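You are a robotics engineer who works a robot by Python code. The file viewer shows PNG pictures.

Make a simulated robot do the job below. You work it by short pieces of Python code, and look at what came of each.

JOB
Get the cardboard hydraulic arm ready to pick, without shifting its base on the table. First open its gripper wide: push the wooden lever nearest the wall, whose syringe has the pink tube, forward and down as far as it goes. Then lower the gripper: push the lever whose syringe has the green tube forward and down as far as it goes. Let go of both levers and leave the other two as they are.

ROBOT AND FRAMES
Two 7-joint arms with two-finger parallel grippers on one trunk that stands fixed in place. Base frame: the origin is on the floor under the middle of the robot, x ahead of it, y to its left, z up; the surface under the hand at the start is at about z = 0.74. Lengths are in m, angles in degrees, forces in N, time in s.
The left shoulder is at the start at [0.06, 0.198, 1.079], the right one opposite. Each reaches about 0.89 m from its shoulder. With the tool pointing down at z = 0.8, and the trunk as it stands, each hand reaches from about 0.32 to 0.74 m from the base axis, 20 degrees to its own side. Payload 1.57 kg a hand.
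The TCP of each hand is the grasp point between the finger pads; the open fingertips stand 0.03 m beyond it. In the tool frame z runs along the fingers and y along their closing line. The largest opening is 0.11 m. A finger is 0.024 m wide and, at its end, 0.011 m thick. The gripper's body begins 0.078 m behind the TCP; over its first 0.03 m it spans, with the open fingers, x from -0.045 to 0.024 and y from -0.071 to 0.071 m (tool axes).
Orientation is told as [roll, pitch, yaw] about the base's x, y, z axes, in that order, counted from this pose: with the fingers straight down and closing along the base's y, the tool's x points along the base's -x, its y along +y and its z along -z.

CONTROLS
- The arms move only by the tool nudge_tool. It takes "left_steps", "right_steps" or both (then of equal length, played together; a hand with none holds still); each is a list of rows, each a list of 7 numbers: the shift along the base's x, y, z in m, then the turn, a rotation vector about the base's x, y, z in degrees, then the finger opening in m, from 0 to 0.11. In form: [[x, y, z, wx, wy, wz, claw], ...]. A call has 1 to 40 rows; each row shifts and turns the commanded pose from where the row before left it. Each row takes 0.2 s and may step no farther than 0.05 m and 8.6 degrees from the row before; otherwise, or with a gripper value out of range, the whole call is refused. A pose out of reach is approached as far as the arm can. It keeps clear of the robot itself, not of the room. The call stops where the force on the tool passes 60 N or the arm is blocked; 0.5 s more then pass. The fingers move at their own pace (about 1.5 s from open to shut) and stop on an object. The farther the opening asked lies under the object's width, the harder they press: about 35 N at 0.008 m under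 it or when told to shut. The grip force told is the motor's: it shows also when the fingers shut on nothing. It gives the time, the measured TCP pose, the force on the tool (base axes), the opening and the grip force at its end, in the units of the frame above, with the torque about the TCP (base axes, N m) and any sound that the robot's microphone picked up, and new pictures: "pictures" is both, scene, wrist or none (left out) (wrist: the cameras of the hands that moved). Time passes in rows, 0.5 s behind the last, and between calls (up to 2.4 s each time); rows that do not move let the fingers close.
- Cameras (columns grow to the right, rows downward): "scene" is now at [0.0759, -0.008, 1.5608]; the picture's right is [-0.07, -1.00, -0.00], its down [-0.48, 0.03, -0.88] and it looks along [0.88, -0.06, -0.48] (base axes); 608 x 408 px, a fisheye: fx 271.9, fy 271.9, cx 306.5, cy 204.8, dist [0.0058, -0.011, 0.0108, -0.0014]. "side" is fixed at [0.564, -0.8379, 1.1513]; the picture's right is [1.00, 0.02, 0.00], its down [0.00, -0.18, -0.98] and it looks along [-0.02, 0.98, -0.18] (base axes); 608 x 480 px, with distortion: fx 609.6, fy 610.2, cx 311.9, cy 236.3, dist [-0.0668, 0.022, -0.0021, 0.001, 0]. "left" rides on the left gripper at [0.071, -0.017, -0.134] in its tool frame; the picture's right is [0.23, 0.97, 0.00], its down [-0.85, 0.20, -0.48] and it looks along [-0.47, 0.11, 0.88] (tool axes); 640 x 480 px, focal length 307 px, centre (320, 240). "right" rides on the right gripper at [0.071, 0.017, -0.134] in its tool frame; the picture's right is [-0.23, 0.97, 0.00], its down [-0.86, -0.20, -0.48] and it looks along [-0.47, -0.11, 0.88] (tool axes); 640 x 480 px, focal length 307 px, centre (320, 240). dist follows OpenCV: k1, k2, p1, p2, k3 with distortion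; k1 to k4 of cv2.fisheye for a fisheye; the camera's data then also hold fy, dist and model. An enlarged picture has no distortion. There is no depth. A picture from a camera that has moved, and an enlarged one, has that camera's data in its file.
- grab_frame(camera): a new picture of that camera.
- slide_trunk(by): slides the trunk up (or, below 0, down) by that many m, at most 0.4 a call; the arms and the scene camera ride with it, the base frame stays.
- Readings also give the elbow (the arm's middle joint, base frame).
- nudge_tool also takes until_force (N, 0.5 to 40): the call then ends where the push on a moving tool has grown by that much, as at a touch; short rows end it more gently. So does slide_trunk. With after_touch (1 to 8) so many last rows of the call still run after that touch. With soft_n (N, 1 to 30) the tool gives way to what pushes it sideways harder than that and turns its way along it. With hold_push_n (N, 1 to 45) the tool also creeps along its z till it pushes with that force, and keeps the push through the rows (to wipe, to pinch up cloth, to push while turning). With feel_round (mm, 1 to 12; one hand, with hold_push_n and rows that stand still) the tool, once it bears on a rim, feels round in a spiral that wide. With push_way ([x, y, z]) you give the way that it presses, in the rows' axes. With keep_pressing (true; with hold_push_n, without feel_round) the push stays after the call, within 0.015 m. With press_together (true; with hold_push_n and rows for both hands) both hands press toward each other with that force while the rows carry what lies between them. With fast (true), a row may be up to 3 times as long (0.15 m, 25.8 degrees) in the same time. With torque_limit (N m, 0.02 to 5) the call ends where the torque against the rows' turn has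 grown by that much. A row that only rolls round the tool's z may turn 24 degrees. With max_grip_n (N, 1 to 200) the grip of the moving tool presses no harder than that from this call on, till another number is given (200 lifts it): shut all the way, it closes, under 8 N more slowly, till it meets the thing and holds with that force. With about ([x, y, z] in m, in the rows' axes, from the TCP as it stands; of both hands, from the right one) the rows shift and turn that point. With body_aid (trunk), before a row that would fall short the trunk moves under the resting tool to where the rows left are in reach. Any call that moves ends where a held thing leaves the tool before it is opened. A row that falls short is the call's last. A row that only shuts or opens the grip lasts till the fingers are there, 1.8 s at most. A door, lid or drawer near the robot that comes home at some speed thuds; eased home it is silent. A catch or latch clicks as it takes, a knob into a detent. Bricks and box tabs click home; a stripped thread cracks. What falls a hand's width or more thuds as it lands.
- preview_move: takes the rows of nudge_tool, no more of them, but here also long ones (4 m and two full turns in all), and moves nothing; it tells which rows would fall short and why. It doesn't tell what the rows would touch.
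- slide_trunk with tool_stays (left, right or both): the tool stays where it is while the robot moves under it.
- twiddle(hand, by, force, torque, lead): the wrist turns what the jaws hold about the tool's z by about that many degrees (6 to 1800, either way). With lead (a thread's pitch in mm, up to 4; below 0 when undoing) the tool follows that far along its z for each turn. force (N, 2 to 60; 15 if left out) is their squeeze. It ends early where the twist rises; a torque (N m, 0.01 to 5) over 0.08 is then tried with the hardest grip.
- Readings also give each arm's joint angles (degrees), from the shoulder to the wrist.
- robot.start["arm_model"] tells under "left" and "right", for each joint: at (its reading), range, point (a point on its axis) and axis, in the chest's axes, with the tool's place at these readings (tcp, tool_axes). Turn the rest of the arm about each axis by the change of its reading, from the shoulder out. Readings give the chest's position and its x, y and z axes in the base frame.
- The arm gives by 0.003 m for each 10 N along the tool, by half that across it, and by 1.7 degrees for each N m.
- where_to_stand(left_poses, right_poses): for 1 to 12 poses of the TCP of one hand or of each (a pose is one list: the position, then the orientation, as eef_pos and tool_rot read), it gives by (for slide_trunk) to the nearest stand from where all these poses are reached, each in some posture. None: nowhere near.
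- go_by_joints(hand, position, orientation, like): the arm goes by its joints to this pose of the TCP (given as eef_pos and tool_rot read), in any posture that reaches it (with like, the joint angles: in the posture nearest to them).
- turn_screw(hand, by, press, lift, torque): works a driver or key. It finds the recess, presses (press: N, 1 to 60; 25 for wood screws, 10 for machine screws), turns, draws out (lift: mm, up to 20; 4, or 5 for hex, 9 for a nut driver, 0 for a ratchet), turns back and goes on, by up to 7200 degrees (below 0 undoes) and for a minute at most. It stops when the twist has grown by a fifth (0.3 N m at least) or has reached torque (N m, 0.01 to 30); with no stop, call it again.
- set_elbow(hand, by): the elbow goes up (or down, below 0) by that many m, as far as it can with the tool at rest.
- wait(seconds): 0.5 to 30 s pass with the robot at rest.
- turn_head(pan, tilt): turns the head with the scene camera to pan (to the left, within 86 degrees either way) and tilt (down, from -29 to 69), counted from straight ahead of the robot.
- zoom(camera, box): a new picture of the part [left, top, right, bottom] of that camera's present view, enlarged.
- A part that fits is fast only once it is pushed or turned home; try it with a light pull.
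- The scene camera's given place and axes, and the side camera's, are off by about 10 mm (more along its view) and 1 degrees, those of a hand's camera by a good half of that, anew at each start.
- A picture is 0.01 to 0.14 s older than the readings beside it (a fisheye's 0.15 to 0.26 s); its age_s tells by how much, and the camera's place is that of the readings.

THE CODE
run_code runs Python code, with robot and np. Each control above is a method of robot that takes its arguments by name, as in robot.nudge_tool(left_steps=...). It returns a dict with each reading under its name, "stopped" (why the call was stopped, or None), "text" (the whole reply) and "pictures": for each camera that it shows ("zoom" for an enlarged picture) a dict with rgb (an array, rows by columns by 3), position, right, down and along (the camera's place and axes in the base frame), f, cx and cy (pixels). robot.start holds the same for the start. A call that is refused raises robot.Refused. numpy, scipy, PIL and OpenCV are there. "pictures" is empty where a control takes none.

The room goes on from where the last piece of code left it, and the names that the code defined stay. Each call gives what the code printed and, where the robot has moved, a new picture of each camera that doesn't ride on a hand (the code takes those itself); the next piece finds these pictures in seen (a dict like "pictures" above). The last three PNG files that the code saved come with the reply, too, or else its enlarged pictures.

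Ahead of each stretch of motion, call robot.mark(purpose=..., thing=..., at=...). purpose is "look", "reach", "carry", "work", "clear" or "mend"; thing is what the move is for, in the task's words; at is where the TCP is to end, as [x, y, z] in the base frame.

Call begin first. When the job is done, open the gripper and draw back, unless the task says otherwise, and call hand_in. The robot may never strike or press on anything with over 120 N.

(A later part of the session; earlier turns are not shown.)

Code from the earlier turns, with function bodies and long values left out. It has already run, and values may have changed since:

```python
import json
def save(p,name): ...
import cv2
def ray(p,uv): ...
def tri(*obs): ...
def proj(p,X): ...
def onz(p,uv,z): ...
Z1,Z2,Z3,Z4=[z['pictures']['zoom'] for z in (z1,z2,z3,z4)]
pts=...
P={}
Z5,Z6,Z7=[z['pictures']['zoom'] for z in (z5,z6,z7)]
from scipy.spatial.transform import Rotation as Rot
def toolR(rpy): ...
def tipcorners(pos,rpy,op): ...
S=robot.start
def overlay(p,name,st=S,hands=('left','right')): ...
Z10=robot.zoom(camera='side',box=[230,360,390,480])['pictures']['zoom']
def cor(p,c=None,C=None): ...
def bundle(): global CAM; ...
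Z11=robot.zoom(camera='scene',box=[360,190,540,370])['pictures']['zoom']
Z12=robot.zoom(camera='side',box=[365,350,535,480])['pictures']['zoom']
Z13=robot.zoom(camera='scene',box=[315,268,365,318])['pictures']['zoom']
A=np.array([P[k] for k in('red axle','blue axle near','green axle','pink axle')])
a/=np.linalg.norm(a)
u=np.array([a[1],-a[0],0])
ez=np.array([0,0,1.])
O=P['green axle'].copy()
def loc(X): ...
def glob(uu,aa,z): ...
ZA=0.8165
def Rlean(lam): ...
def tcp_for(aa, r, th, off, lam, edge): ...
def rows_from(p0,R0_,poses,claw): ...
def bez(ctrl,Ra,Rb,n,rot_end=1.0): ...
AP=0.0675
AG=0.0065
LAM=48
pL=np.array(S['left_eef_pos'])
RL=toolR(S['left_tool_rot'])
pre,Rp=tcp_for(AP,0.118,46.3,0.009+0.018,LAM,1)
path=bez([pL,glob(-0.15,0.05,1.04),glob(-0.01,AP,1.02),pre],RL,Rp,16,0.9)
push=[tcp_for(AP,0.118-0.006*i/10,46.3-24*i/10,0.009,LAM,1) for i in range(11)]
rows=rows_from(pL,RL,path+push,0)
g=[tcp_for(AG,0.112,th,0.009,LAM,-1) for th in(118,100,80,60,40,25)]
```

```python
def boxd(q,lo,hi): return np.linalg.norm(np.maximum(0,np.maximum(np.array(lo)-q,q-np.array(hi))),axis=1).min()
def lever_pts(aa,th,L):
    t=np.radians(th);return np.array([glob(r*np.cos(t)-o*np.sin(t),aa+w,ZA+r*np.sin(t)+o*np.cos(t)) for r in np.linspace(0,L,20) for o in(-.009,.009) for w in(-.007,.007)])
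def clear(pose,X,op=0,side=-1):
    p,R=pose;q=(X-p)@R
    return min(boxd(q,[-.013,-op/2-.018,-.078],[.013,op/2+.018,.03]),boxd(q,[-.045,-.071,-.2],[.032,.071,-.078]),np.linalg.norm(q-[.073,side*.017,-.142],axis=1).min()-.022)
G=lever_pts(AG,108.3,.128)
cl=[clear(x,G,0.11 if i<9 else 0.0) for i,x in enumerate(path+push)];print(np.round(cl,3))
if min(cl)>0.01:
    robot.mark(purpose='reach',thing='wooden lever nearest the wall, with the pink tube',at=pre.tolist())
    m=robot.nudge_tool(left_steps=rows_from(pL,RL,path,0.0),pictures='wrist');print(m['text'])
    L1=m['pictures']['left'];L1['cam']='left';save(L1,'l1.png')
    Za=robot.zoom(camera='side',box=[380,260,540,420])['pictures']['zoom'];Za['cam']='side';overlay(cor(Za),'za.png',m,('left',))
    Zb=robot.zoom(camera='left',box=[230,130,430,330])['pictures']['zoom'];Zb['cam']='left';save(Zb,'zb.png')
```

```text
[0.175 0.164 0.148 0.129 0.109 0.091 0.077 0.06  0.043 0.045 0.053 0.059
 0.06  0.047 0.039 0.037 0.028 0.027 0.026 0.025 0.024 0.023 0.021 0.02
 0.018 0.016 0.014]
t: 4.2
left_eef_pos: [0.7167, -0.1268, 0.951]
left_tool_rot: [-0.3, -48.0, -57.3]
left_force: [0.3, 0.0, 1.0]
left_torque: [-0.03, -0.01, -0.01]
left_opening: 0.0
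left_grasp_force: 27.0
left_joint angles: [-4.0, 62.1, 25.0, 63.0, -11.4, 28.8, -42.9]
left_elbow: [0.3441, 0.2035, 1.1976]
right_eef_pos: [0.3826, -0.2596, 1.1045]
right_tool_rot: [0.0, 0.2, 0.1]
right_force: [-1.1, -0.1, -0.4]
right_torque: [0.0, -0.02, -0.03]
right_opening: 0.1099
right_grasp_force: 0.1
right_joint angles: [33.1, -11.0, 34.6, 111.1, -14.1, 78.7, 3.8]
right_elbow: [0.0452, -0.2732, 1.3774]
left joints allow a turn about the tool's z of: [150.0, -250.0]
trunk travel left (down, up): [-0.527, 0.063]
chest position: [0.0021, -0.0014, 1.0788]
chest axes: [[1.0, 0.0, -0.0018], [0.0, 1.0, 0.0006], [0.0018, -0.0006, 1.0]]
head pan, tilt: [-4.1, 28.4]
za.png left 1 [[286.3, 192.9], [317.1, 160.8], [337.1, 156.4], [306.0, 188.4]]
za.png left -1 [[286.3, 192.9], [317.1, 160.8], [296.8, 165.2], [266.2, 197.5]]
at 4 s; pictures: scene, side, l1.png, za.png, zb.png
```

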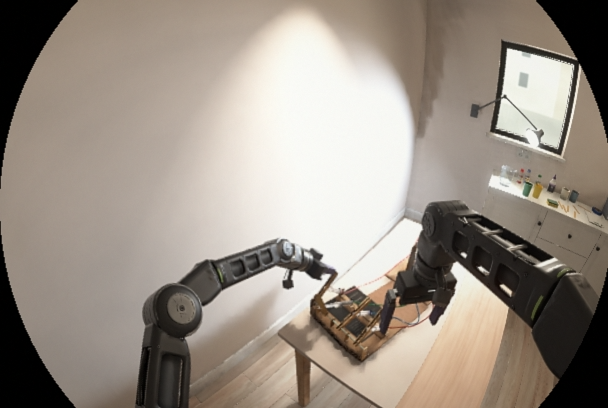

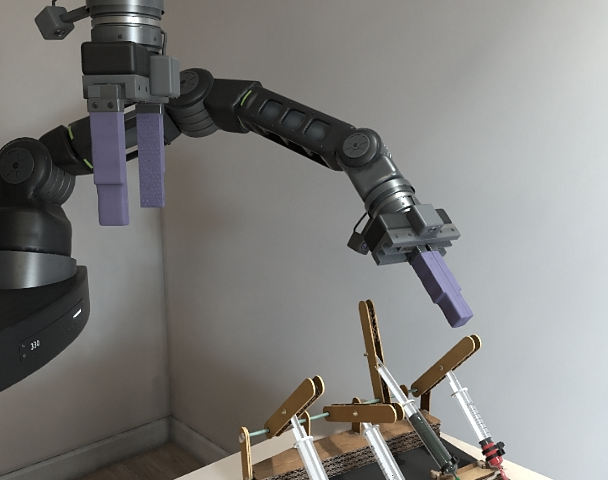

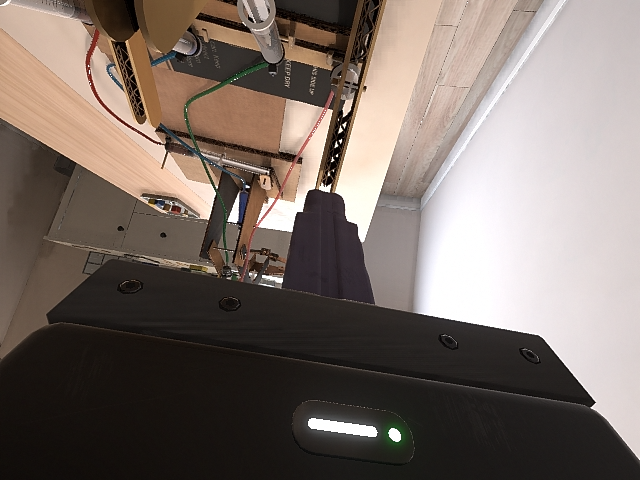

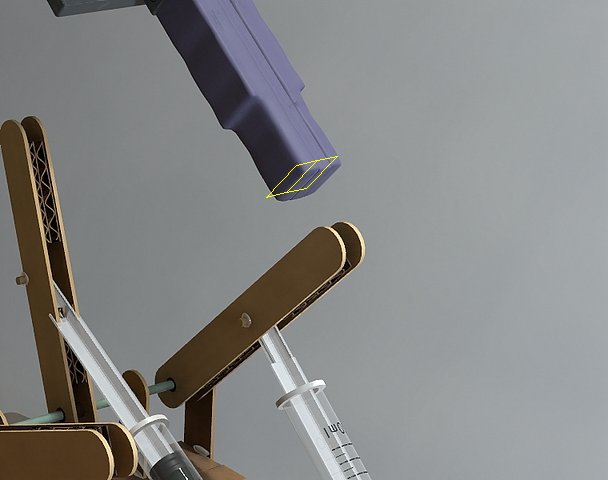

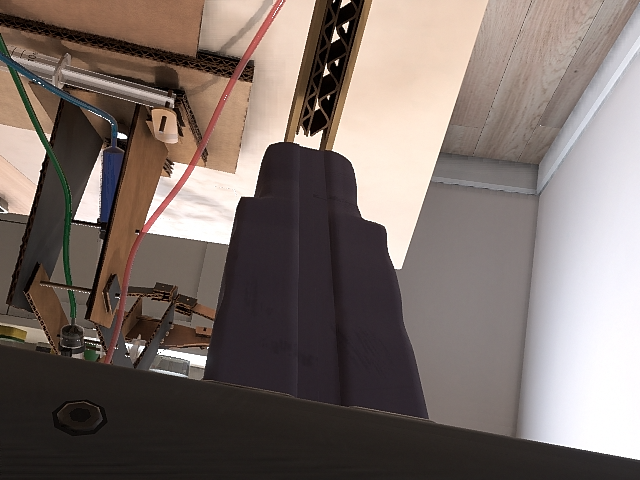

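```python
t=np.radians(46.3)
for rr in(.08,.1,.118): print(rr,proj(cor(Zb),glob(rr*np.cos(t)-.009*np.sin(t),AP,ZA+rr*np.sin(t)+.009*np.cos(t))))
Zg0=robot.zoom(camera='left',box=[180,170,320,300])['pictures']['zoom']
def cur(m,h='left'): return np.array(m[h+'_eef_pos']),toolR(m[h+'_tool_rot'])
poses=[tcp_for(AP,0.118,46.3,0.009+d,LAM,1) for d in(.014,.009,.005,.002,0)]+[tcp_for(AP,0.118-0.0002*(46.3-th),th,0.009,LAM,1) for th in np.arange(45,37.9,-1)]
robot.mark(purpose='work',thing='wooden lever nearest the wall, with the pink tube',at=tcp_for(AP,0.113,28,0.009,LAM,1)[0].tolist())
m=robot.nudge_tool(left_steps=rows_from(pre,Rp,poses,0.0),until_force=10,pictures='wrist');print(m['text']);print(poses[-1][0])
Za=robot.zoom(camera='side',box=[370,300,550,480])['pictures']['zoom'];Za['cam']='side';overlay(cor(Za),'za.png',m,('left',))
save(m['pictures']['left'],'l2.png')
```

```text
0.08 [360.4636 -37.9552]
0.1 [338.988   45.7748]
0.118 [321.5412 113.7971]
t: 7.1
left_eef_pos: [0.7301, -0.1478, 0.9255]
left_tool_rot: [-0.3, -48.0, -57.3]
left_force: [-0.2, 0.2, 2.1]
left_torque: [0.01, -0.02, -0.02]
left_opening: 0.0
left_grasp_force: 26.5
left_joint angles: [-6.3, 68.8, 24.4, 55.2, -11.8, 29.6, -43.5]
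left_elbow: [0.3564, 0.1826, 1.172]
right_eef_pos: [0.3826, -0.2596, 1.1045]
right_tool_rot: [0.0, 0.1, 0.1]
right_force: [-0.3, 0.5, 0.1]
right_torque: [-0.02, -0.03, 0.01]
right_opening: 0.1099
right_grasp_force: 0.1
right_joint angles: [33.1, -11.0, 34.6, 111.1, -14.1, 78.7, 3.8]
right_elbow: [0.0452, -0.2732, 1.3774]
left joints allow a turn about the tool's z of: [150.0, -250.0]
trunk travel left (down, up): [-0.527, 0.063]
chest position: [0.002, -0.0014, 1.0788]
chest axes: [[1.0, 0.0, -0.0017], [0.0, 1.0, 0.0006], [0.0017, -0.0006, 1.0]]
head pan, tilt: [-4.1, 28.4]
[ 0.7318 -0.1468  0.9242]
za.png left 1 [[324.1, 135.1], [352.7, 107.8], [370.4, 103.3], [341.6, 130.5]]
za.png left -1 [[324.1, 135.1], [352.7, 107.8], [334.8, 112.3], [306.3, 139.7]]
at 7 s; pictures: scene, side, za.png, l2.png
```

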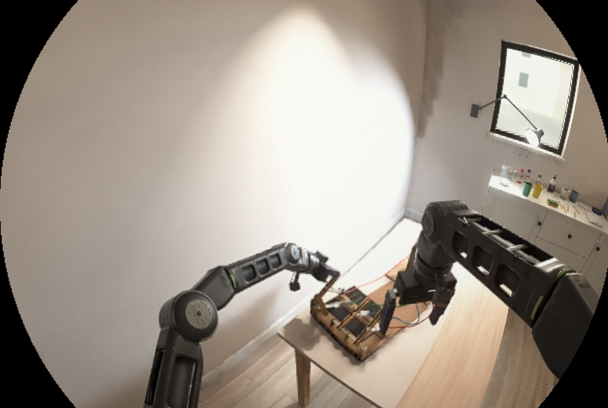

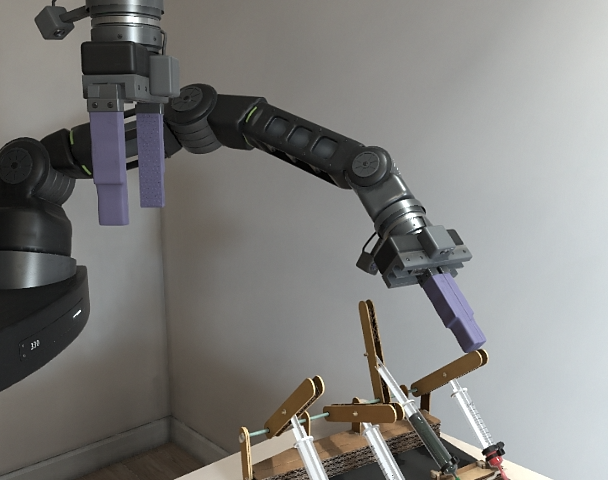

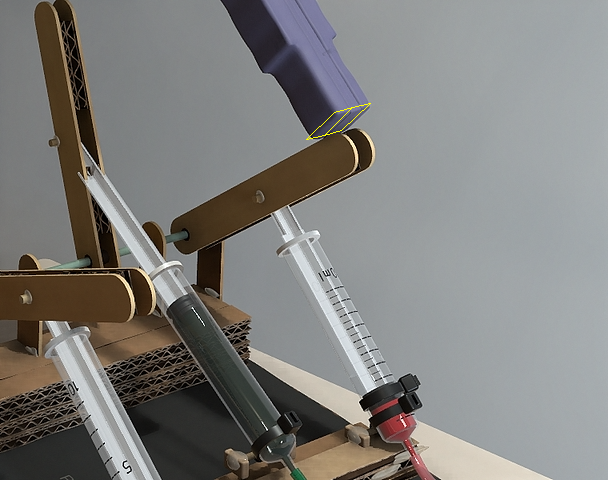

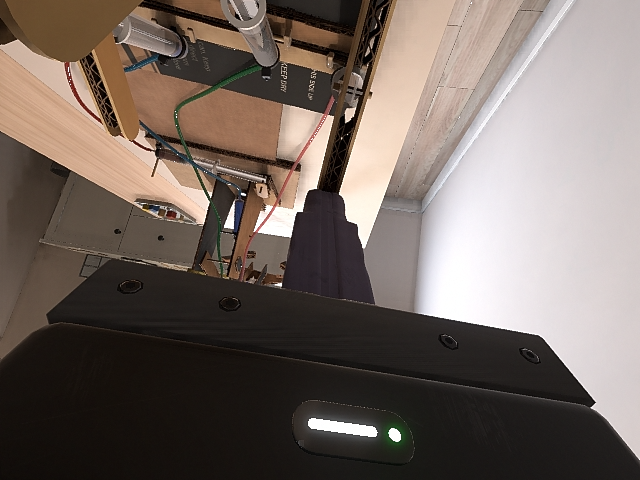

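```python
last=poses[-1]
poses=[tcp_for(AP,0.118-0.0002*(46.3-th),th,0.009,LAM,1) for th in np.arange(37,19.9,-1)]
m=robot.nudge_tool(left_steps=rows_from(*last,poses,0.0),until_force=5,pictures='wrist');print(m['text']);print(m['stopped'])
def edge(m,e):
    p,R=cur(m);q=loc(p+R@np.array([e*.012,0,.03]));rr=np.hypot(q[0],q[2]-ZA)
    return q,rr,np.degrees(np.arctan2(q[2]-ZA,q[0])-np.arcsin(.009/rr))
print(edge(m,1))
Za=robot.zoom(camera='side',box=[400,330,550,480])['pictures']['zoom'];Za['cam']='side';save(Za,'za.png')
save(m['pictures']['left'],'l2.png')
Zc=robot.zoom(camera='scene',box=[290,250,440,380])['pictures']['zoom'];Zc['cam']='scene';save(Zc,'zc.png')
```

```text
t: 9.9
left_eef_pos: [0.7343, -0.1551, 0.9119]
left_tool_rot: [-0.4, -48.0, -57.3]
left_force: [-0.5, -0.1, 0.4]
left_torque: [0.0, -0.01, -0.03]
left_opening: 0.0
left_grasp_force: 26.5
left_joint angles: [-7.1, 72.2, 24.4, 51.3, -11.9, 30.1, -44.2]
left_elbow: [0.3601, 0.172, 1.1555]
right_eef_pos: [0.3826, -0.2598, 1.1045]
right_tool_rot: [0.1, 0.1, 0.1]
right_force: [0.0, -0.7, 0.1]
right_torque: [-0.04, -0.01, -0.04]
right_opening: 0.1099
right_grasp_force: 0.0
right_joint angles: [33.1, -11.0, 34.6, 111.1, -14.1, 78.7, 3.8]
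right_elbow: [0.0452, -0.2732, 1.3774]
left joints allow a turn about the tool's z of: [150.0, -250.0]
trunk travel left (down, up): [-0.527, 0.063]
chest position: [0.0021, -0.0015, 1.0788]
chest axes: [[1.0, -0.0001, -0.0017], [0.0001, 1.0, 0.0007], [0.0017, -0.0007, 1.0]]
head pan, tilt: [-4.1, 28.4]
stopped in row 11 (left hand): the force on the tool changed by as much as was asked; the commanded pose now lies on the row's line, as far along as the tool got
stopped in row 11 (left hand): the force on the tool changed by as much as was asked; the commanded pose now lies on the row's line, as far along as the tool got
(array([0.0946, 0.0652, 0.8829]), np.float64(0.11554254100120422), np.float64(30.615097695146062))
at 10 s; pictures: scene, side, za.png, l2.png, zc.png
```

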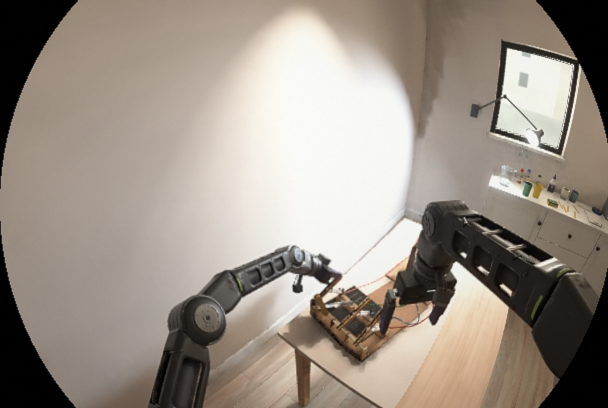

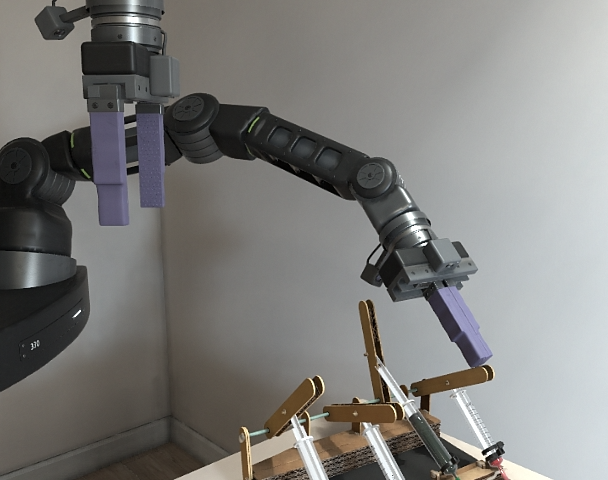

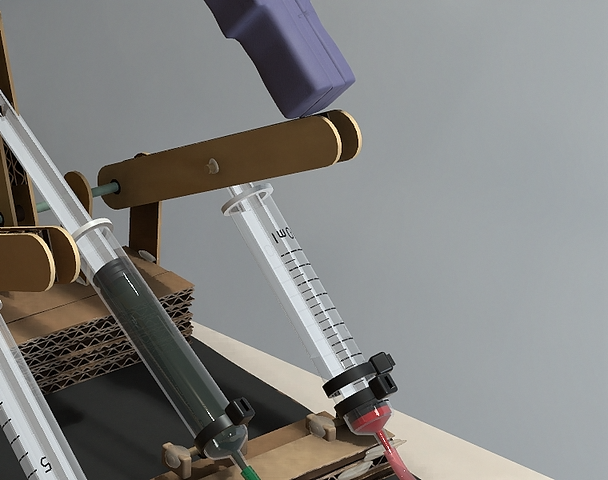

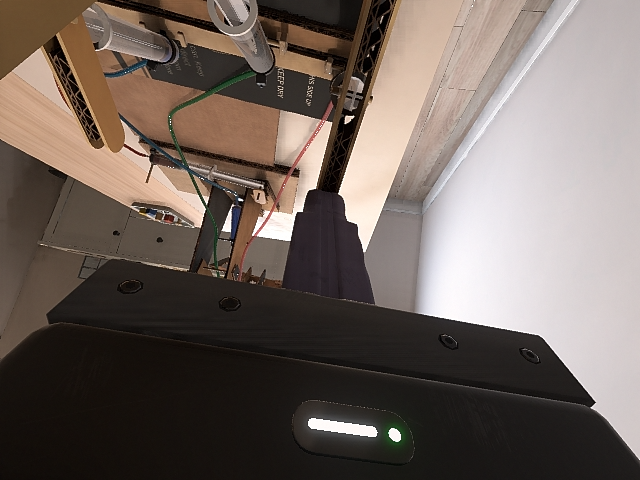

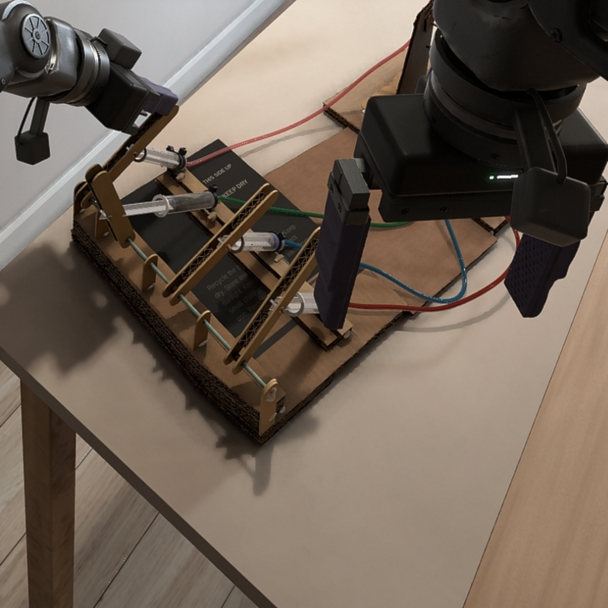

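```python
Zd=robot.zoom(camera='side',box=[440,385,535,475])['pictures']['zoom'];Zd['cam']='side';save(Zd,'zd.png')
Ze=robot.zoom(camera='left',box=[190,200,310,300])['pictures']['zoom'];save(Ze,'ze.png');save(Zg0,'zg0.png')
def onplane(p,uv,aa):
    o,d=ray(cor(p),uv);X=o+d*(aa-(o-O)@a)/(d@a);q=loc(X);return q,round(np.hypot(q[0],q[2]-ZA),4),round(np.degrees(np.arctan2(q[2]-ZA,q[0])),1)
print('pin now',onplane(Za,(212,166),.0593),'before',onplane(Z4,(363,232),.0593))
print('tip',onplane(Za,(339,140),.0626))
```

```text
pin now (array([0.0579, 0.0593, 0.8481]), np.float64(0.0659), np.float64(28.6)) before (array([0.046 , 0.0593, 0.8631]), np.float64(0.0655), np.float64(45.4))
tip (array([0.1186, 0.0626, 0.8802]), np.float64(0.1347), np.float64(28.2))
at 10 s; pictures: zd.png, ze.png, zg0.png
```

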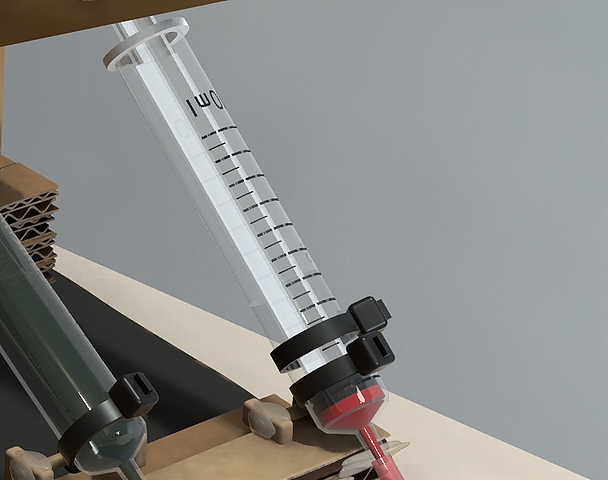

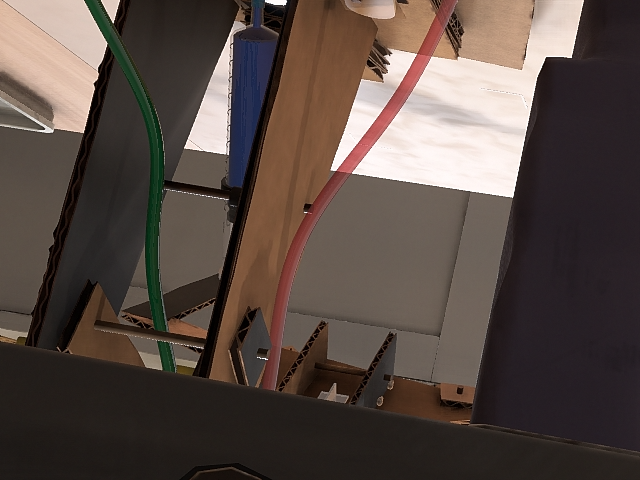

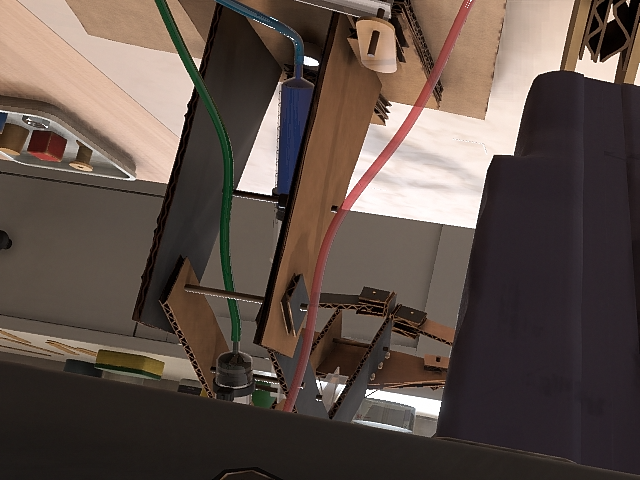

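```python
Zp=robot.zoom(camera='side',box=[370,300,550,480])['pictures']['zoom'];Zp['cam']='side'
print('lever mid push',onplane(Zp,(259,197),.0593),edge({'left_eef_pos':[0.7301,-0.1478,0.9255],'left_tool_rot':[-0.3,-48.0,-57.3]},1))
print('lever now',onplane(Za,(212,166),.0593),edge(m,1))
Zf=robot.zoom(camera='side',box=[440,335,520,400])['pictures']['zoom'];save(Zf,'zf.png')
Zh=robot.zoom(camera='scene',box=[320,268,375,318])['pictures']['zoom'];save(Zh,'zh.png')
```

```text
lever mid push (array([0.0527, 0.0593, 0.8562]), np.float64(0.066), np.float64(37.0)) (array([0.0861, 0.0655, 0.8965]), np.float64(0.117560909565762), np.float64(38.49769282701499))
lever now (array([0.0579, 0.0593, 0.8481]), np.float64(0.0659), np.float64(28.6)) (array([0.0946, 0.0652, 0.8829]), np.float64(0.11554254100120422), np.float64(30.615097695146062))
at 10 s; pictures: zf.png, zh.png
```

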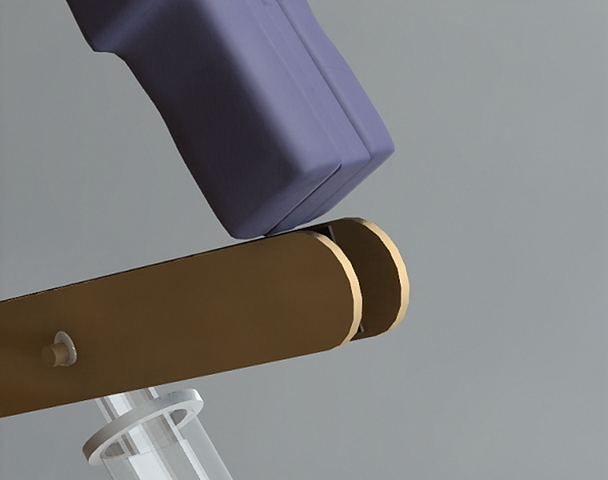

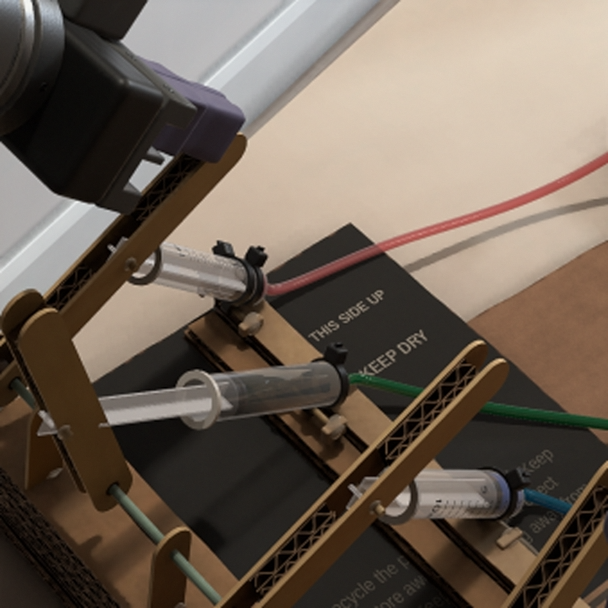

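```python
d=np.sin(np.radians(22))*u-np.cos(np.radians(22))*ez
m=robot.nudge_tool(left_steps=[[*map(float,d*0.0015),0,0,0,0.0]]*3,until_force=15);print(m['left_eef_pos'],m['left_force'],m['stopped'],edge(m,1))
Za=robot.zoom(camera='side',box=[400,330,550,480])['pictures']['zoom'];Za['cam']='side';save(Za,'za.png')
Zd2=robot.zoom(camera='side',box=[440,385,535,475])['pictures']['zoom'];save(Zd2,'zd.png')
```

```text
[0.7343, -0.155, 0.9117] [-4.0, 2.9, 5.8] None (array([0.0945, 0.0652, 0.8827]), np.float64(0.11541392624548516), np.float64(30.548776735230046))
at 11 s; pictures: scene, side, za.png, zd.png
```

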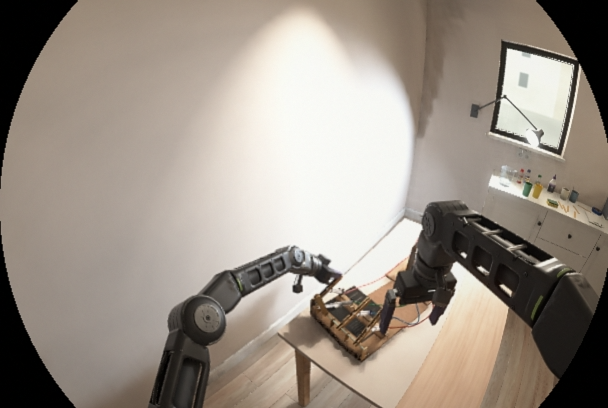

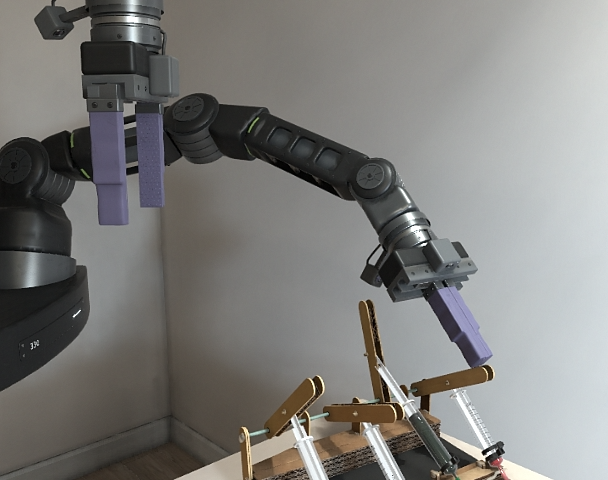

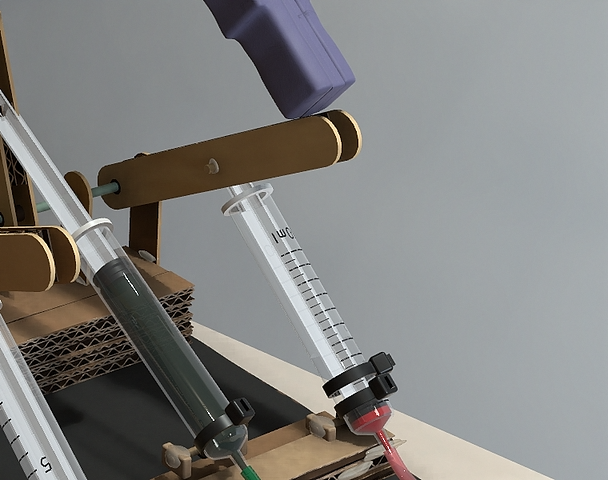

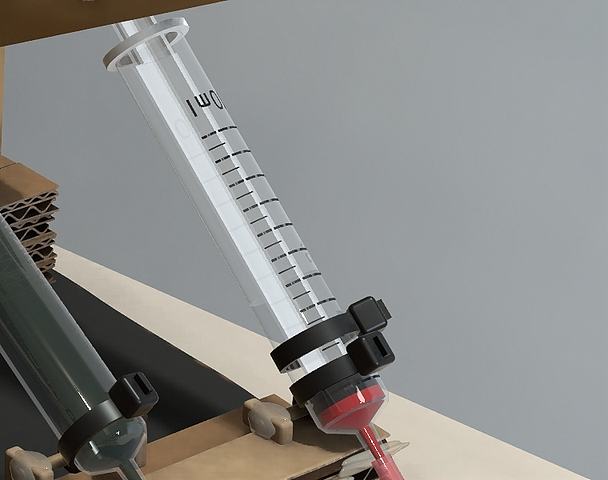

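```python
for uv in[(119,52),(166,300),(143,50),(190,300)]:
    q=onplane(Z4,uv,0.0005)[0];t=np.radians(108.3);print(uv,'r',q[0]*np.cos(t)+(q[2]-ZA)*np.sin(t),'off',-q[0]*np.sin(t)+(q[2]-ZA)*np.cos(t))
OFF=np.array([-0.0018,-0.0009,0.0013])   # measured minus commanded
AGc=0.0075
def gpose(th,extra=0):
    s=(108.3-th)/80;lam=50-11*min(s,1);rf=0.115-0.004*s
    # the front edge leads; once the lever is flatter than the tip, the rear edge bears
    lift=max(0,0.020*np.sin(np.radians(lam-th)))
    return tcp_for(AGc,rf,th,0.009+extra+lift,lam,-1)
p0=np.array([0.7343,-0.1551,0.9119])+d*0.0045-OFF
preg,Rg=gpose(108.3,0.018)
path=bez([p0,glob(0.035,0.072,0.985),glob(-0.125,0.085,0.97),preg],Rp,Rg,13)
G=lever_pts(0.006,108.3,.128);PK=lever_pts(.0665,28.4,.135);BL=lever_pts(-.07,23.4,.137)
cl=[clear(x,G) for x in path];print(np.round(cl,3),np.round([clear(x,PK) for x in path],3))
gp=[gpose(th) for th in np.linspace(108.3,20,14)]
print(np.round([min(clear(x,PK),clear(x,BL)) for x in gp],3))
pv=robot.preview_move(left_steps=rows_from(p0,Rp,path+gp,0))['text'];print(pv)
if min(cl)>0.011 and pv.startswith('every'):
    robot.mark(purpose='reach',thing='lever whose syringe has the green tube',at=preg.tolist())
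    m=robot.nudge_tool(left_steps=rows_from(p0,Rp,path,0.0),pictures='wrist');print(m['text']);print(preg,edge(m,-1))
    L3=m['pictures']['left'];L3['cam']='left';save(L3,'l3.png')
    Zi=robot.zoom(camera='side',box=[290,260,540,480])['pictures']['zoom'];Zi['cam']='side';overlay(cor(Zi),'zi.png',m,('left',))
    Zb=robot.zoom(camera='left',box=[220,110,440,310])['pictures']['zoom'];Zb['cam']='left';save(Zb,'zb.png')
```

```text
(119, 52) r 0.11931477411505732 off 0.011204062262513075
(166, 300) r 0.011149020253037316 off 0.008281304050074621
(143, 50) r 0.11892854932676067 off -0.007466864449321514
(190, 300) r 0.01208536202109847 off -0.0097679470059164
[0.02  0.022 0.023 0.035 0.048 0.04  0.035 0.027 0.02  0.016 0.019 0.018
 0.017] [0.003 0.016 0.034 0.055 0.077 0.096 0.11  0.118 0.12  0.118 0.114 0.111
 0.109]
[0.103 0.1   0.097 0.092 0.086 0.079 0.071 0.062 0.054 0.045 0.038 0.035
 0.034 0.034]
every row is in reach
t: 13.5
left_eef_pos: [0.5916, -0.0416, 0.9289]
left_tool_rot: [-0.4, -49.8, -57.7]
left_force: [0.4, 0.5, 0.5]
left_torque: [-0.01, 0.03, -0.01]
left_opening: 0.0
left_grasp_force: 26.8
left_joint angles: [18.0, 41.9, 34.7, 107.4, -7.6, 8.8, -51.5]
left_elbow: [0.2845, 0.3192, 1.2573]
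right_eef_pos: [0.3836, -0.2591, 1.1042]
right_tool_rot: [0.0, 0.2, 0.1]
right_force: [0.3, 0.6, -0.7]
right_torque: [0.04, 0.02, 0.0]
right_opening: 0.1099
right_grasp_force: 0.0
right_joint angles: [33.1, -10.9, 34.7, 111.1, -14.1, 78.7, 3.8]
right_elbow: [0.0477, -0.2726, 1.3799]
left joints allow a turn about the tool's z of: [170.0, -290.0]
trunk travel left (down, up): [-0.527, 0.063]
chest position: [0.0014, -0.0003, 1.0783]
chest axes: [[1.0, 0.0001, -0.0014], [-0.0001, 1.0, 0.0003], [0.0014, -0.0003, 1.0]]
head pan, tilt: [-4.1, 28.4]
[ 0.5937 -0.0393  0.9273] (array([-0.061 ,  0.0044,  0.9187]), np.float64(0.1190059026455554), np.float64(116.4806438866153))
zi.png left 1 [[157.7, 129.2], [172.1, 107.3], [186.7, 104.6], [172.1, 126.4]]
zi.png left -1 [[157.7, 129.2], [172.1, 107.3], [157.3, 110.0], [143.1, 132.0]]
at 14 s; pictures: scene, side, l3.png, zi.png, zb.png
```

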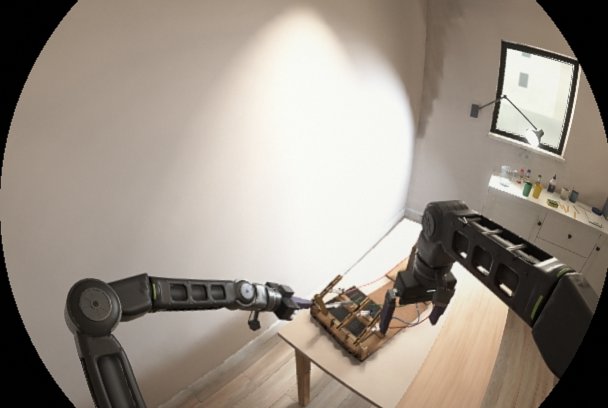

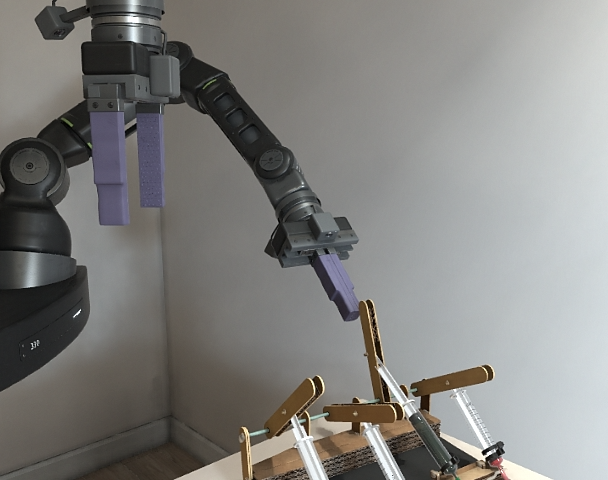

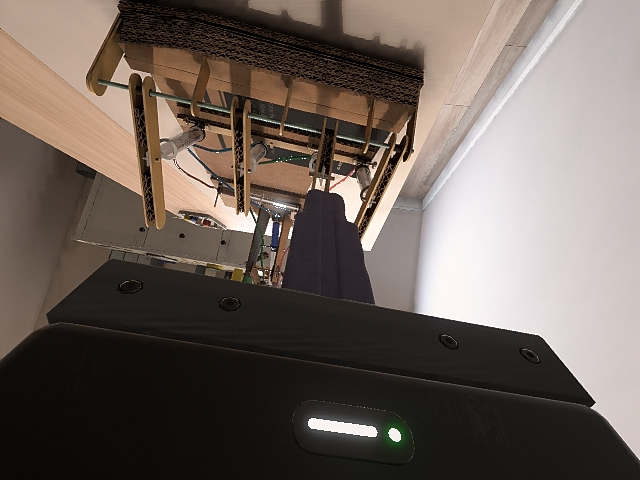

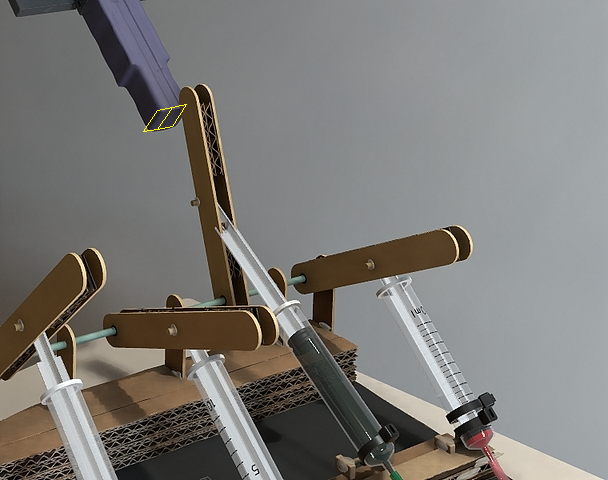

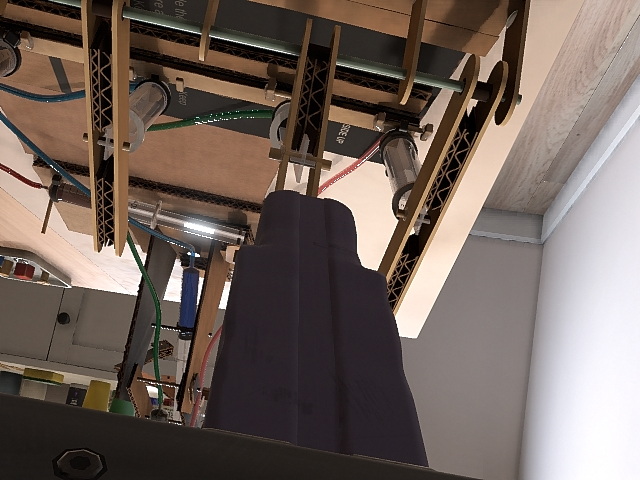

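```python
t=np.radians(108.3);n=-np.sin(t)*u+np.cos(t)*ez;aa=[]
for uv in[(298,185),(322,30)]:
    o,dd=ray(cor(Zb),uv);X=o+dd*((glob(0,0,ZA)+.009*n-o)@n)/(dd@n);print(loc(X));aa.append(loc(X)[1])
AGc=0.0085
def gpose(th,extra=0):
    s=(108.3-th)/80;lam=50-11*min(s,1);rf=0.111-0.003*s
    lift=max(0,0.020*np.sin(np.radians(lam-th)))
    return tcp_for(AGc,rf,th,0.009+extra+lift,lam,-1)
assert abs(np.mean(aa)-0.0055)<0.003
poses=[gpose(108.3,e) for e in(.014,.009,.005,.002)]+[gpose(th) for th in np.arange(108,55,-1.5)]
robot.mark(purpose='work',thing='lever whose syringe has the green tube',at=gpose(30)[0].tolist())
m=robot.nudge_tool(left_steps=rows_from(preg,Rg,poses,0.0),until_force=4,pictures='wrist');print(m['text']);print(edge(m,-1))
Zi=robot.zoom(camera='side',box=[290,260,540,480])['pictures']['zoom'];Zi['cam']='side';save(Zi,'zi.png')
save(m['pictures']['left'],'l2.png')
Zc=robot.zoom(camera='scene',box=[290,250,440,380])['pictures']['zoom'];Zc['cam']='scene';save(Zc,'zc.png')
```

```text
[-0.0308  0.0045  0.8811]
[-0.0085  0.0042  0.8135]
t: 17.7
left_eef_pos: [0.6188, -0.0824, 0.9378]
left_tool_rot: [0.1, -47.8, -58.1]
left_force: [0.0, 0.5, 0.2]
left_torque: [0.02, 0.01, 0.0]
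left_opening: 0.0
left_grasp_force: 26.6
left_joint angles: [4.8, 44.9, 26.5, 97.2, -7.6, 13.0, -45.5]
left_elbow: [0.3007, 0.2668, 1.2616]
right_eef_pos: [0.3835, -0.2594, 1.1042]
right_tool_rot: [0.0, 0.2, 0.1]
right_force: [-0.4, 0.2, -0.1]
right_torque: [-0.01, -0.01, -0.01]
right_opening: 0.1099
right_grasp_force: 0.0
right_joint angles: [33.1, -11.0, 34.6, 111.1, -14.1, 78.7, 3.8]
right_elbow: [0.0477, -0.2726, 1.3799]
left joints allow a turn about the tool's z of: [170.0, -280.0]
trunk travel left (down, up): [-0.527, 0.063]
chest position: [0.0015, -0.0004, 1.0783]
chest axes: [[1.0, -0.0002, -0.0015], [0.0002, 1.0, 0.0004], [0.0015, -0.0004, 1.0]]
head pan, tilt: [-4.1, 28.4]
stopped in row 18 (left hand): the force on the tool changed by as much as was asked; the commanded pose now lies on the row's line, as far along as the tool got
(array([-0.0123,  0.0059,  0.9265]), np.float64(0.11072644141509637), np.float64(91.72995871095532))
at 18 s; pictures: scene, side, zi.png, l2.png, zc.png
```

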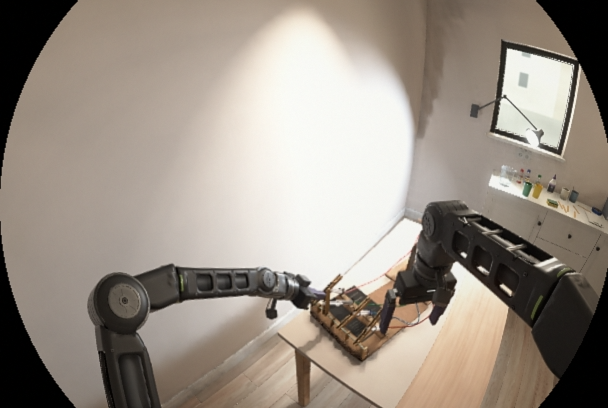

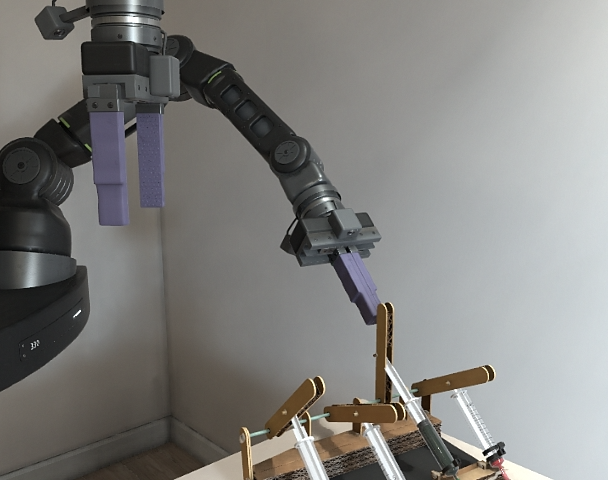

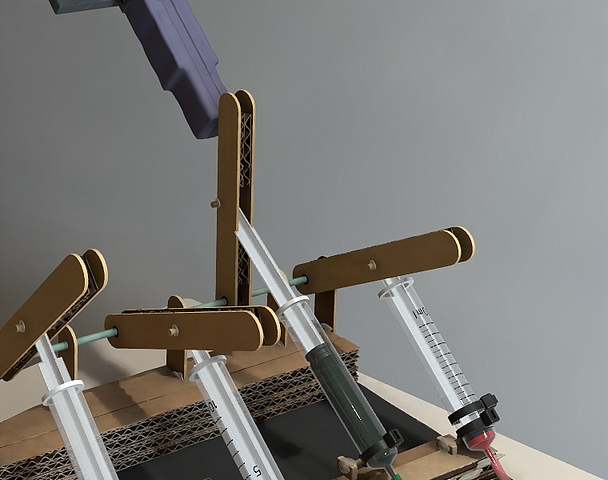

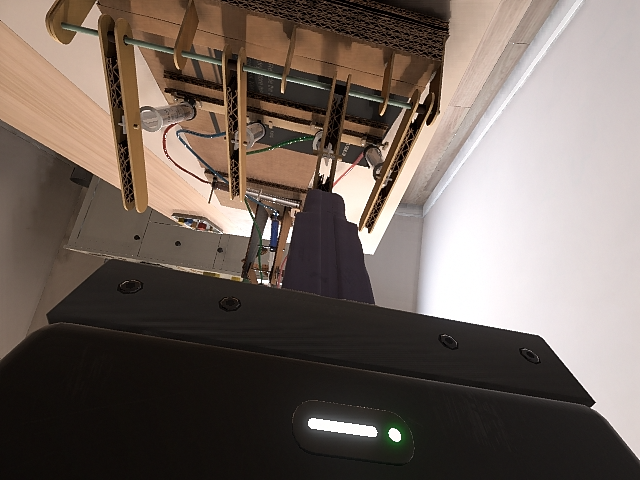

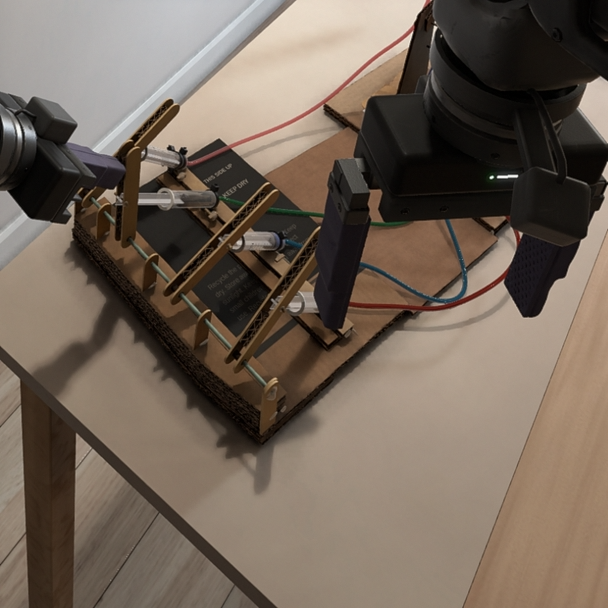

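```python
def shift(pa,pb,uv,w=14,s=12):
    ga,gb=[cv2.cvtColor(p['rgb'],cv2.COLOR_RGB2GRAY).astype(np.float32) for p in(pa,pb)];x,y=uv
    c=cv2.matchTemplate(gb[y-w-s:y+w+s+1,x-w-s:x+w+s+1],ga[y-w:y+w+1,x-w:x+w+1],cv2.TM_CCOEFF_NORMED)
    j,i=np.unravel_index(c.argmax(),c.shape)
    f=lambda l,m_,r_:.5*(l-r_)/(l-2*m_+r_)
    return np.round([i-s+f(*c[j,i-1:i+2]),j-s+f(*c[j-1:j+2,i]),c.max()],2)
def basecheck():
    A4=robot.zoom(camera='side',box=[340,290,500,450])['pictures']['zoom'];A10=robot.zoom(camera='side',box=[230,360,390,480])['pictures']['zoom']
    print('far post',shift(Z4,A4,(320,360)),'stack corner',shift(Z4,A4,(352,405)),'near post',shift(Z10,A10,(50,300)),'red pin',shift(Z10,A10,(203,206)),'blue pin',shift(Z10,A10,(472,214)))
basecheck()
Zr=robot.zoom(camera='right',box=[195,210,355,330])['pictures']['zoom'];Zr['cam']='right';save(Zr,'zr.png')
Zs=robot.zoom(camera='scene',box=[355,275,435,345])['pictures']['zoom'];Zs['cam']='scene';save(Zs,'zs.png')
Zl=robot.zoom(camera='left',box=[140,100,340,260])['pictures']['zoom'];Zl['cam']='left';save(Zl,'zl.png')
```

```text
far post [2.76 0.96 0.76] stack corner [2.63 1.01 0.77] near post [2.07 0.98 0.98] red pin [2.29 1.21 0.92] blue pin [2.76 0.87 0.95]
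at 18 s; pictures: zr.png, zs.png, zl.png
```

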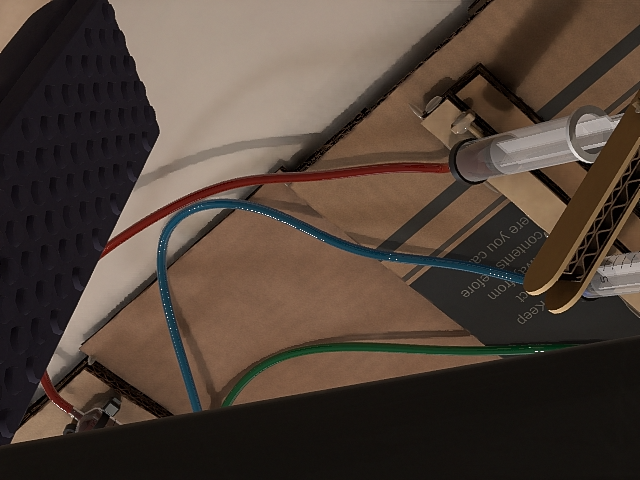

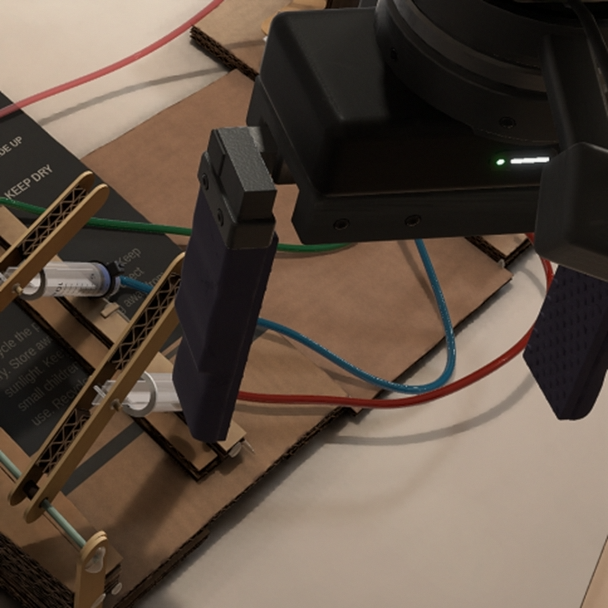

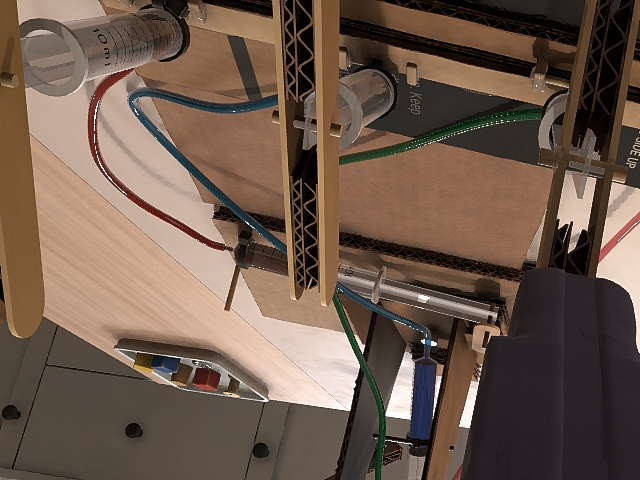

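```python
def dens(pl,n=25):
    pl=np.array(pl,float);return np.concatenate([np.linspace(pl[i],pl[i+1],n) for i in range(len(pl)-1)])
def tube(pr,others):
    out=[]
    for uv in pr:
        best=None
        for z in np.arange(.744,.88,.002):
            X=onz(cor(Zr),uv,z);e=sum(np.linalg.norm(dens(pl)-proj(cor(p),X),axis=1).min() for p,pl in others)
            if best is None or e<best[0]:best=(e,X)
        out.append(best[1]);print(uv,loc(best[1]),round(best[0],1))
    return np.array(out)
print('blue');TB=tube([(430,262),(340,244),(280,216),(215,203),(170,225),(163,290),(180,355),(197,408)],[(Zl,[(278,100),(220,110),(160,95),(135,97),(140,118),(200,178),(285,248),(340,290),(425,332)])])
print('green');TG=tube([(500,351),(420,350),(340,347),(275,360),(228,403)],[(Zl,[(545,112),(480,122),(400,148),(340,162),(305,180),(305,225),(335,295),(375,390),(380,480)])])
for uv,uv2 in[((82,348),(512,275)),((283,172),(354,409))]:
    X,e=tri((cor(Zr),uv),(cor(Zs),uv2));print('plate',loc(X),e)
X,e=tri((cor(Zr),(82,348)),(cor(Zs),(512,275)),(cor(Zl),(202,202)));print(loc(X),e)
for uv in[(250,290),(270,290),(300,295)]: print(uv,loc(onz(cor(Zr),uv,.747)),onz(cor(Zr),uv,.747))
```

```text
blue
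(430, 262) [ 0.1936 -0.1201  0.764 ] 0.6
(340, 244) [ 0.2158 -0.1565  0.764 ] 1.4
(280, 216) [ 0.2284 -0.1836  0.756 ] 0.1
(215, 203) [ 0.2505 -0.2067  0.746 ] 6.4
(170, 225) [ 0.2767 -0.2134  0.744 ] 4.3
(163, 290) [ 0.3035 -0.1945  0.752 ] 1.8
(180, 355) [ 0.3197 -0.168   0.764 ] 1.1
(197, 408) [ 0.3319 -0.1451  0.774 ] 2.2
green
(500, 351) [ 0.1756 -0.0925  0.82  ] 0.5
(420, 350) [ 0.2386 -0.0843  0.758 ] 0.9
(340, 347) [ 0.2596 -0.1172  0.766 ] 5.4
(275, 360) [ 0.3014 -0.1264  0.748 ] 2.3
(228, 403) [ 0.3353 -0.1277  0.754 ] 1.1
plate [ 0.3077 -0.2172  0.8125] [0.0007106945579278907, 0.00071069455792807]
plate [ 0.2072 -0.1987  0.7598] [0.0004553158847741642, 0.0004553158847743354]
[ 0.3671 -0.1987  0.747 ] [0.0018844096117617115, 0.001451014156192217, 0.0005842814858025448]
(250, 290) [ 0.2773 -0.163   0.747 ] [ 0.6453 -0.4431  0.747 ]
(270, 290) [ 0.2703 -0.1561  0.747 ] [ 0.6475 -0.4336  0.747 ]
(300, 295) [ 0.2623 -0.1437  0.747 ] [ 0.6537 -0.4202  0.747 ]
at 18 s; pictures: none, as the robot has not moved
```

```python
Zg0['cam']='left';TW=[]
for nme,o in[('tower pin near',[(Zg0,(188,289)),(Zb,(130,388))]),('blue nozzle',[(Zg0,(299,78)),(Zb,(193,268))]),('tower top near',[(Zg0,(136,317)),(Zb,(103,405))])]:
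    X,e=tri(*[(cor(p),uv) for p,uv in o]);print(nme,loc(X),np.round(e,4));TW.append(X)
RD=lever_pts(-.151,46.5,.13)
pR=np.array(S['right_eef_pos']);RR=toolR([0,0,0])
Rh=toolR([0,-12,-25]);spot=glob(0.274,-0.160,0.747)
hold=spot+0.002*ez-Rh@np.array([0,0,.03]);preh=hold+0.025*ez
pathR=bez([pR,[0.53,-0.42,1.05],hold+0.17*ez,preh],RR,Rh,18,0.8)
cl=[clear(x,np.vstack([RD,BL,TB,TG[1:],TW]),0.11 if i<9 else 0,1) for i,x in enumerate(pathR+[(hold,Rh)])];print(np.round(cl,3))
rows=rows_from(pR,RR,pathR,0.0);print(np.linalg.norm(np.array(rows)[:,:3],axis=1).max())
pv=robot.preview_move(right_steps=rows+[[0,0,-.035,0,0,0,0]])['text'];print(pv)
if min(cl)>0.011 and pv.startswith('every') and min(loc(x)[0] for x in TW)>0.39:
    robot.mark(purpose='reach',thing='base of the cardboard hydraulic arm, to hold it still',at=hold.tolist())
    m=robot.nudge_tool(right_steps=rows,pictures='wrist');print(m['text']);print(preh)
    R1=m['pictures']['right'];R1['cam']='right';save(R1,'r1.png');print(proj(cor(R1),spot))
    Zc=robot.zoom(camera='scene',box=[290,210,470,380])['pictures']['zoom'];Zc['cam']='scene';save(Zc,'zc.png')
```

```text
tower pin near [ 0.4421 -0.0759  0.9141] [0.0046 0.0046]
blue nozzle [ 0.4329 -0.0458  0.799 ] [0.0006 0.0006]
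tower top near [ 0.4411 -0.0954  0.9327] [0.0055 0.0055]
[0.213 0.202 0.185 0.162 0.136 0.111 0.092 0.078 0.076 0.12  0.119 0.107
 0.09  0.068 0.049 0.036 0.029 0.028 0.026]
0.0385813745387059
every row is in reach
t: 22.3
left_eef_pos: [0.6188, -0.0827, 0.938]
left_tool_rot: [-0.5, -47.5, -57.6]
left_force: [0.0, -0.3, -0.5]
left_torque: [0.01, 0.01, 0.06]
left_opening: 0.0
left_grasp_force: 26.3
left_joint angles: [4.5, 44.7, 26.3, 97.0, -7.4, 13.6, -45.2]
left_elbow: [0.3009, 0.2668, 1.264]
right_eef_pos: [0.6377, -0.4369, 0.8075]
right_tool_rot: [0.0, -11.9, -24.9]
right_force: [0.3, -0.3, -0.4]
right_torque: [0.01, 0.06, -0.01]
right_opening: 0.0
right_grasp_force: 24.5
right_joint angles: [31.9, 51.4, 17.5, 67.9, -43.8, 49.0, 25.6]
right_elbow: [0.2879, -0.377, 1.1897]
right joints allow a turn about the tool's z of: [190.0, -200.0]
trunk travel left (down, up): [-0.527, 0.063]
chest position: [0.0028, -0.0003, 1.0793]
chest axes: [[1.0, 0.0, -0.0023], [0.0, 1.0, 0.0008], [0.0023, -0.0008, 1.0]]
head pan, tilt: [-4.1, 28.4]
[ 0.6405 -0.4362  0.8033]
[321.0256 178.588 ]
at 22 s; pictures: scene, side, r1.png, zc.png
```

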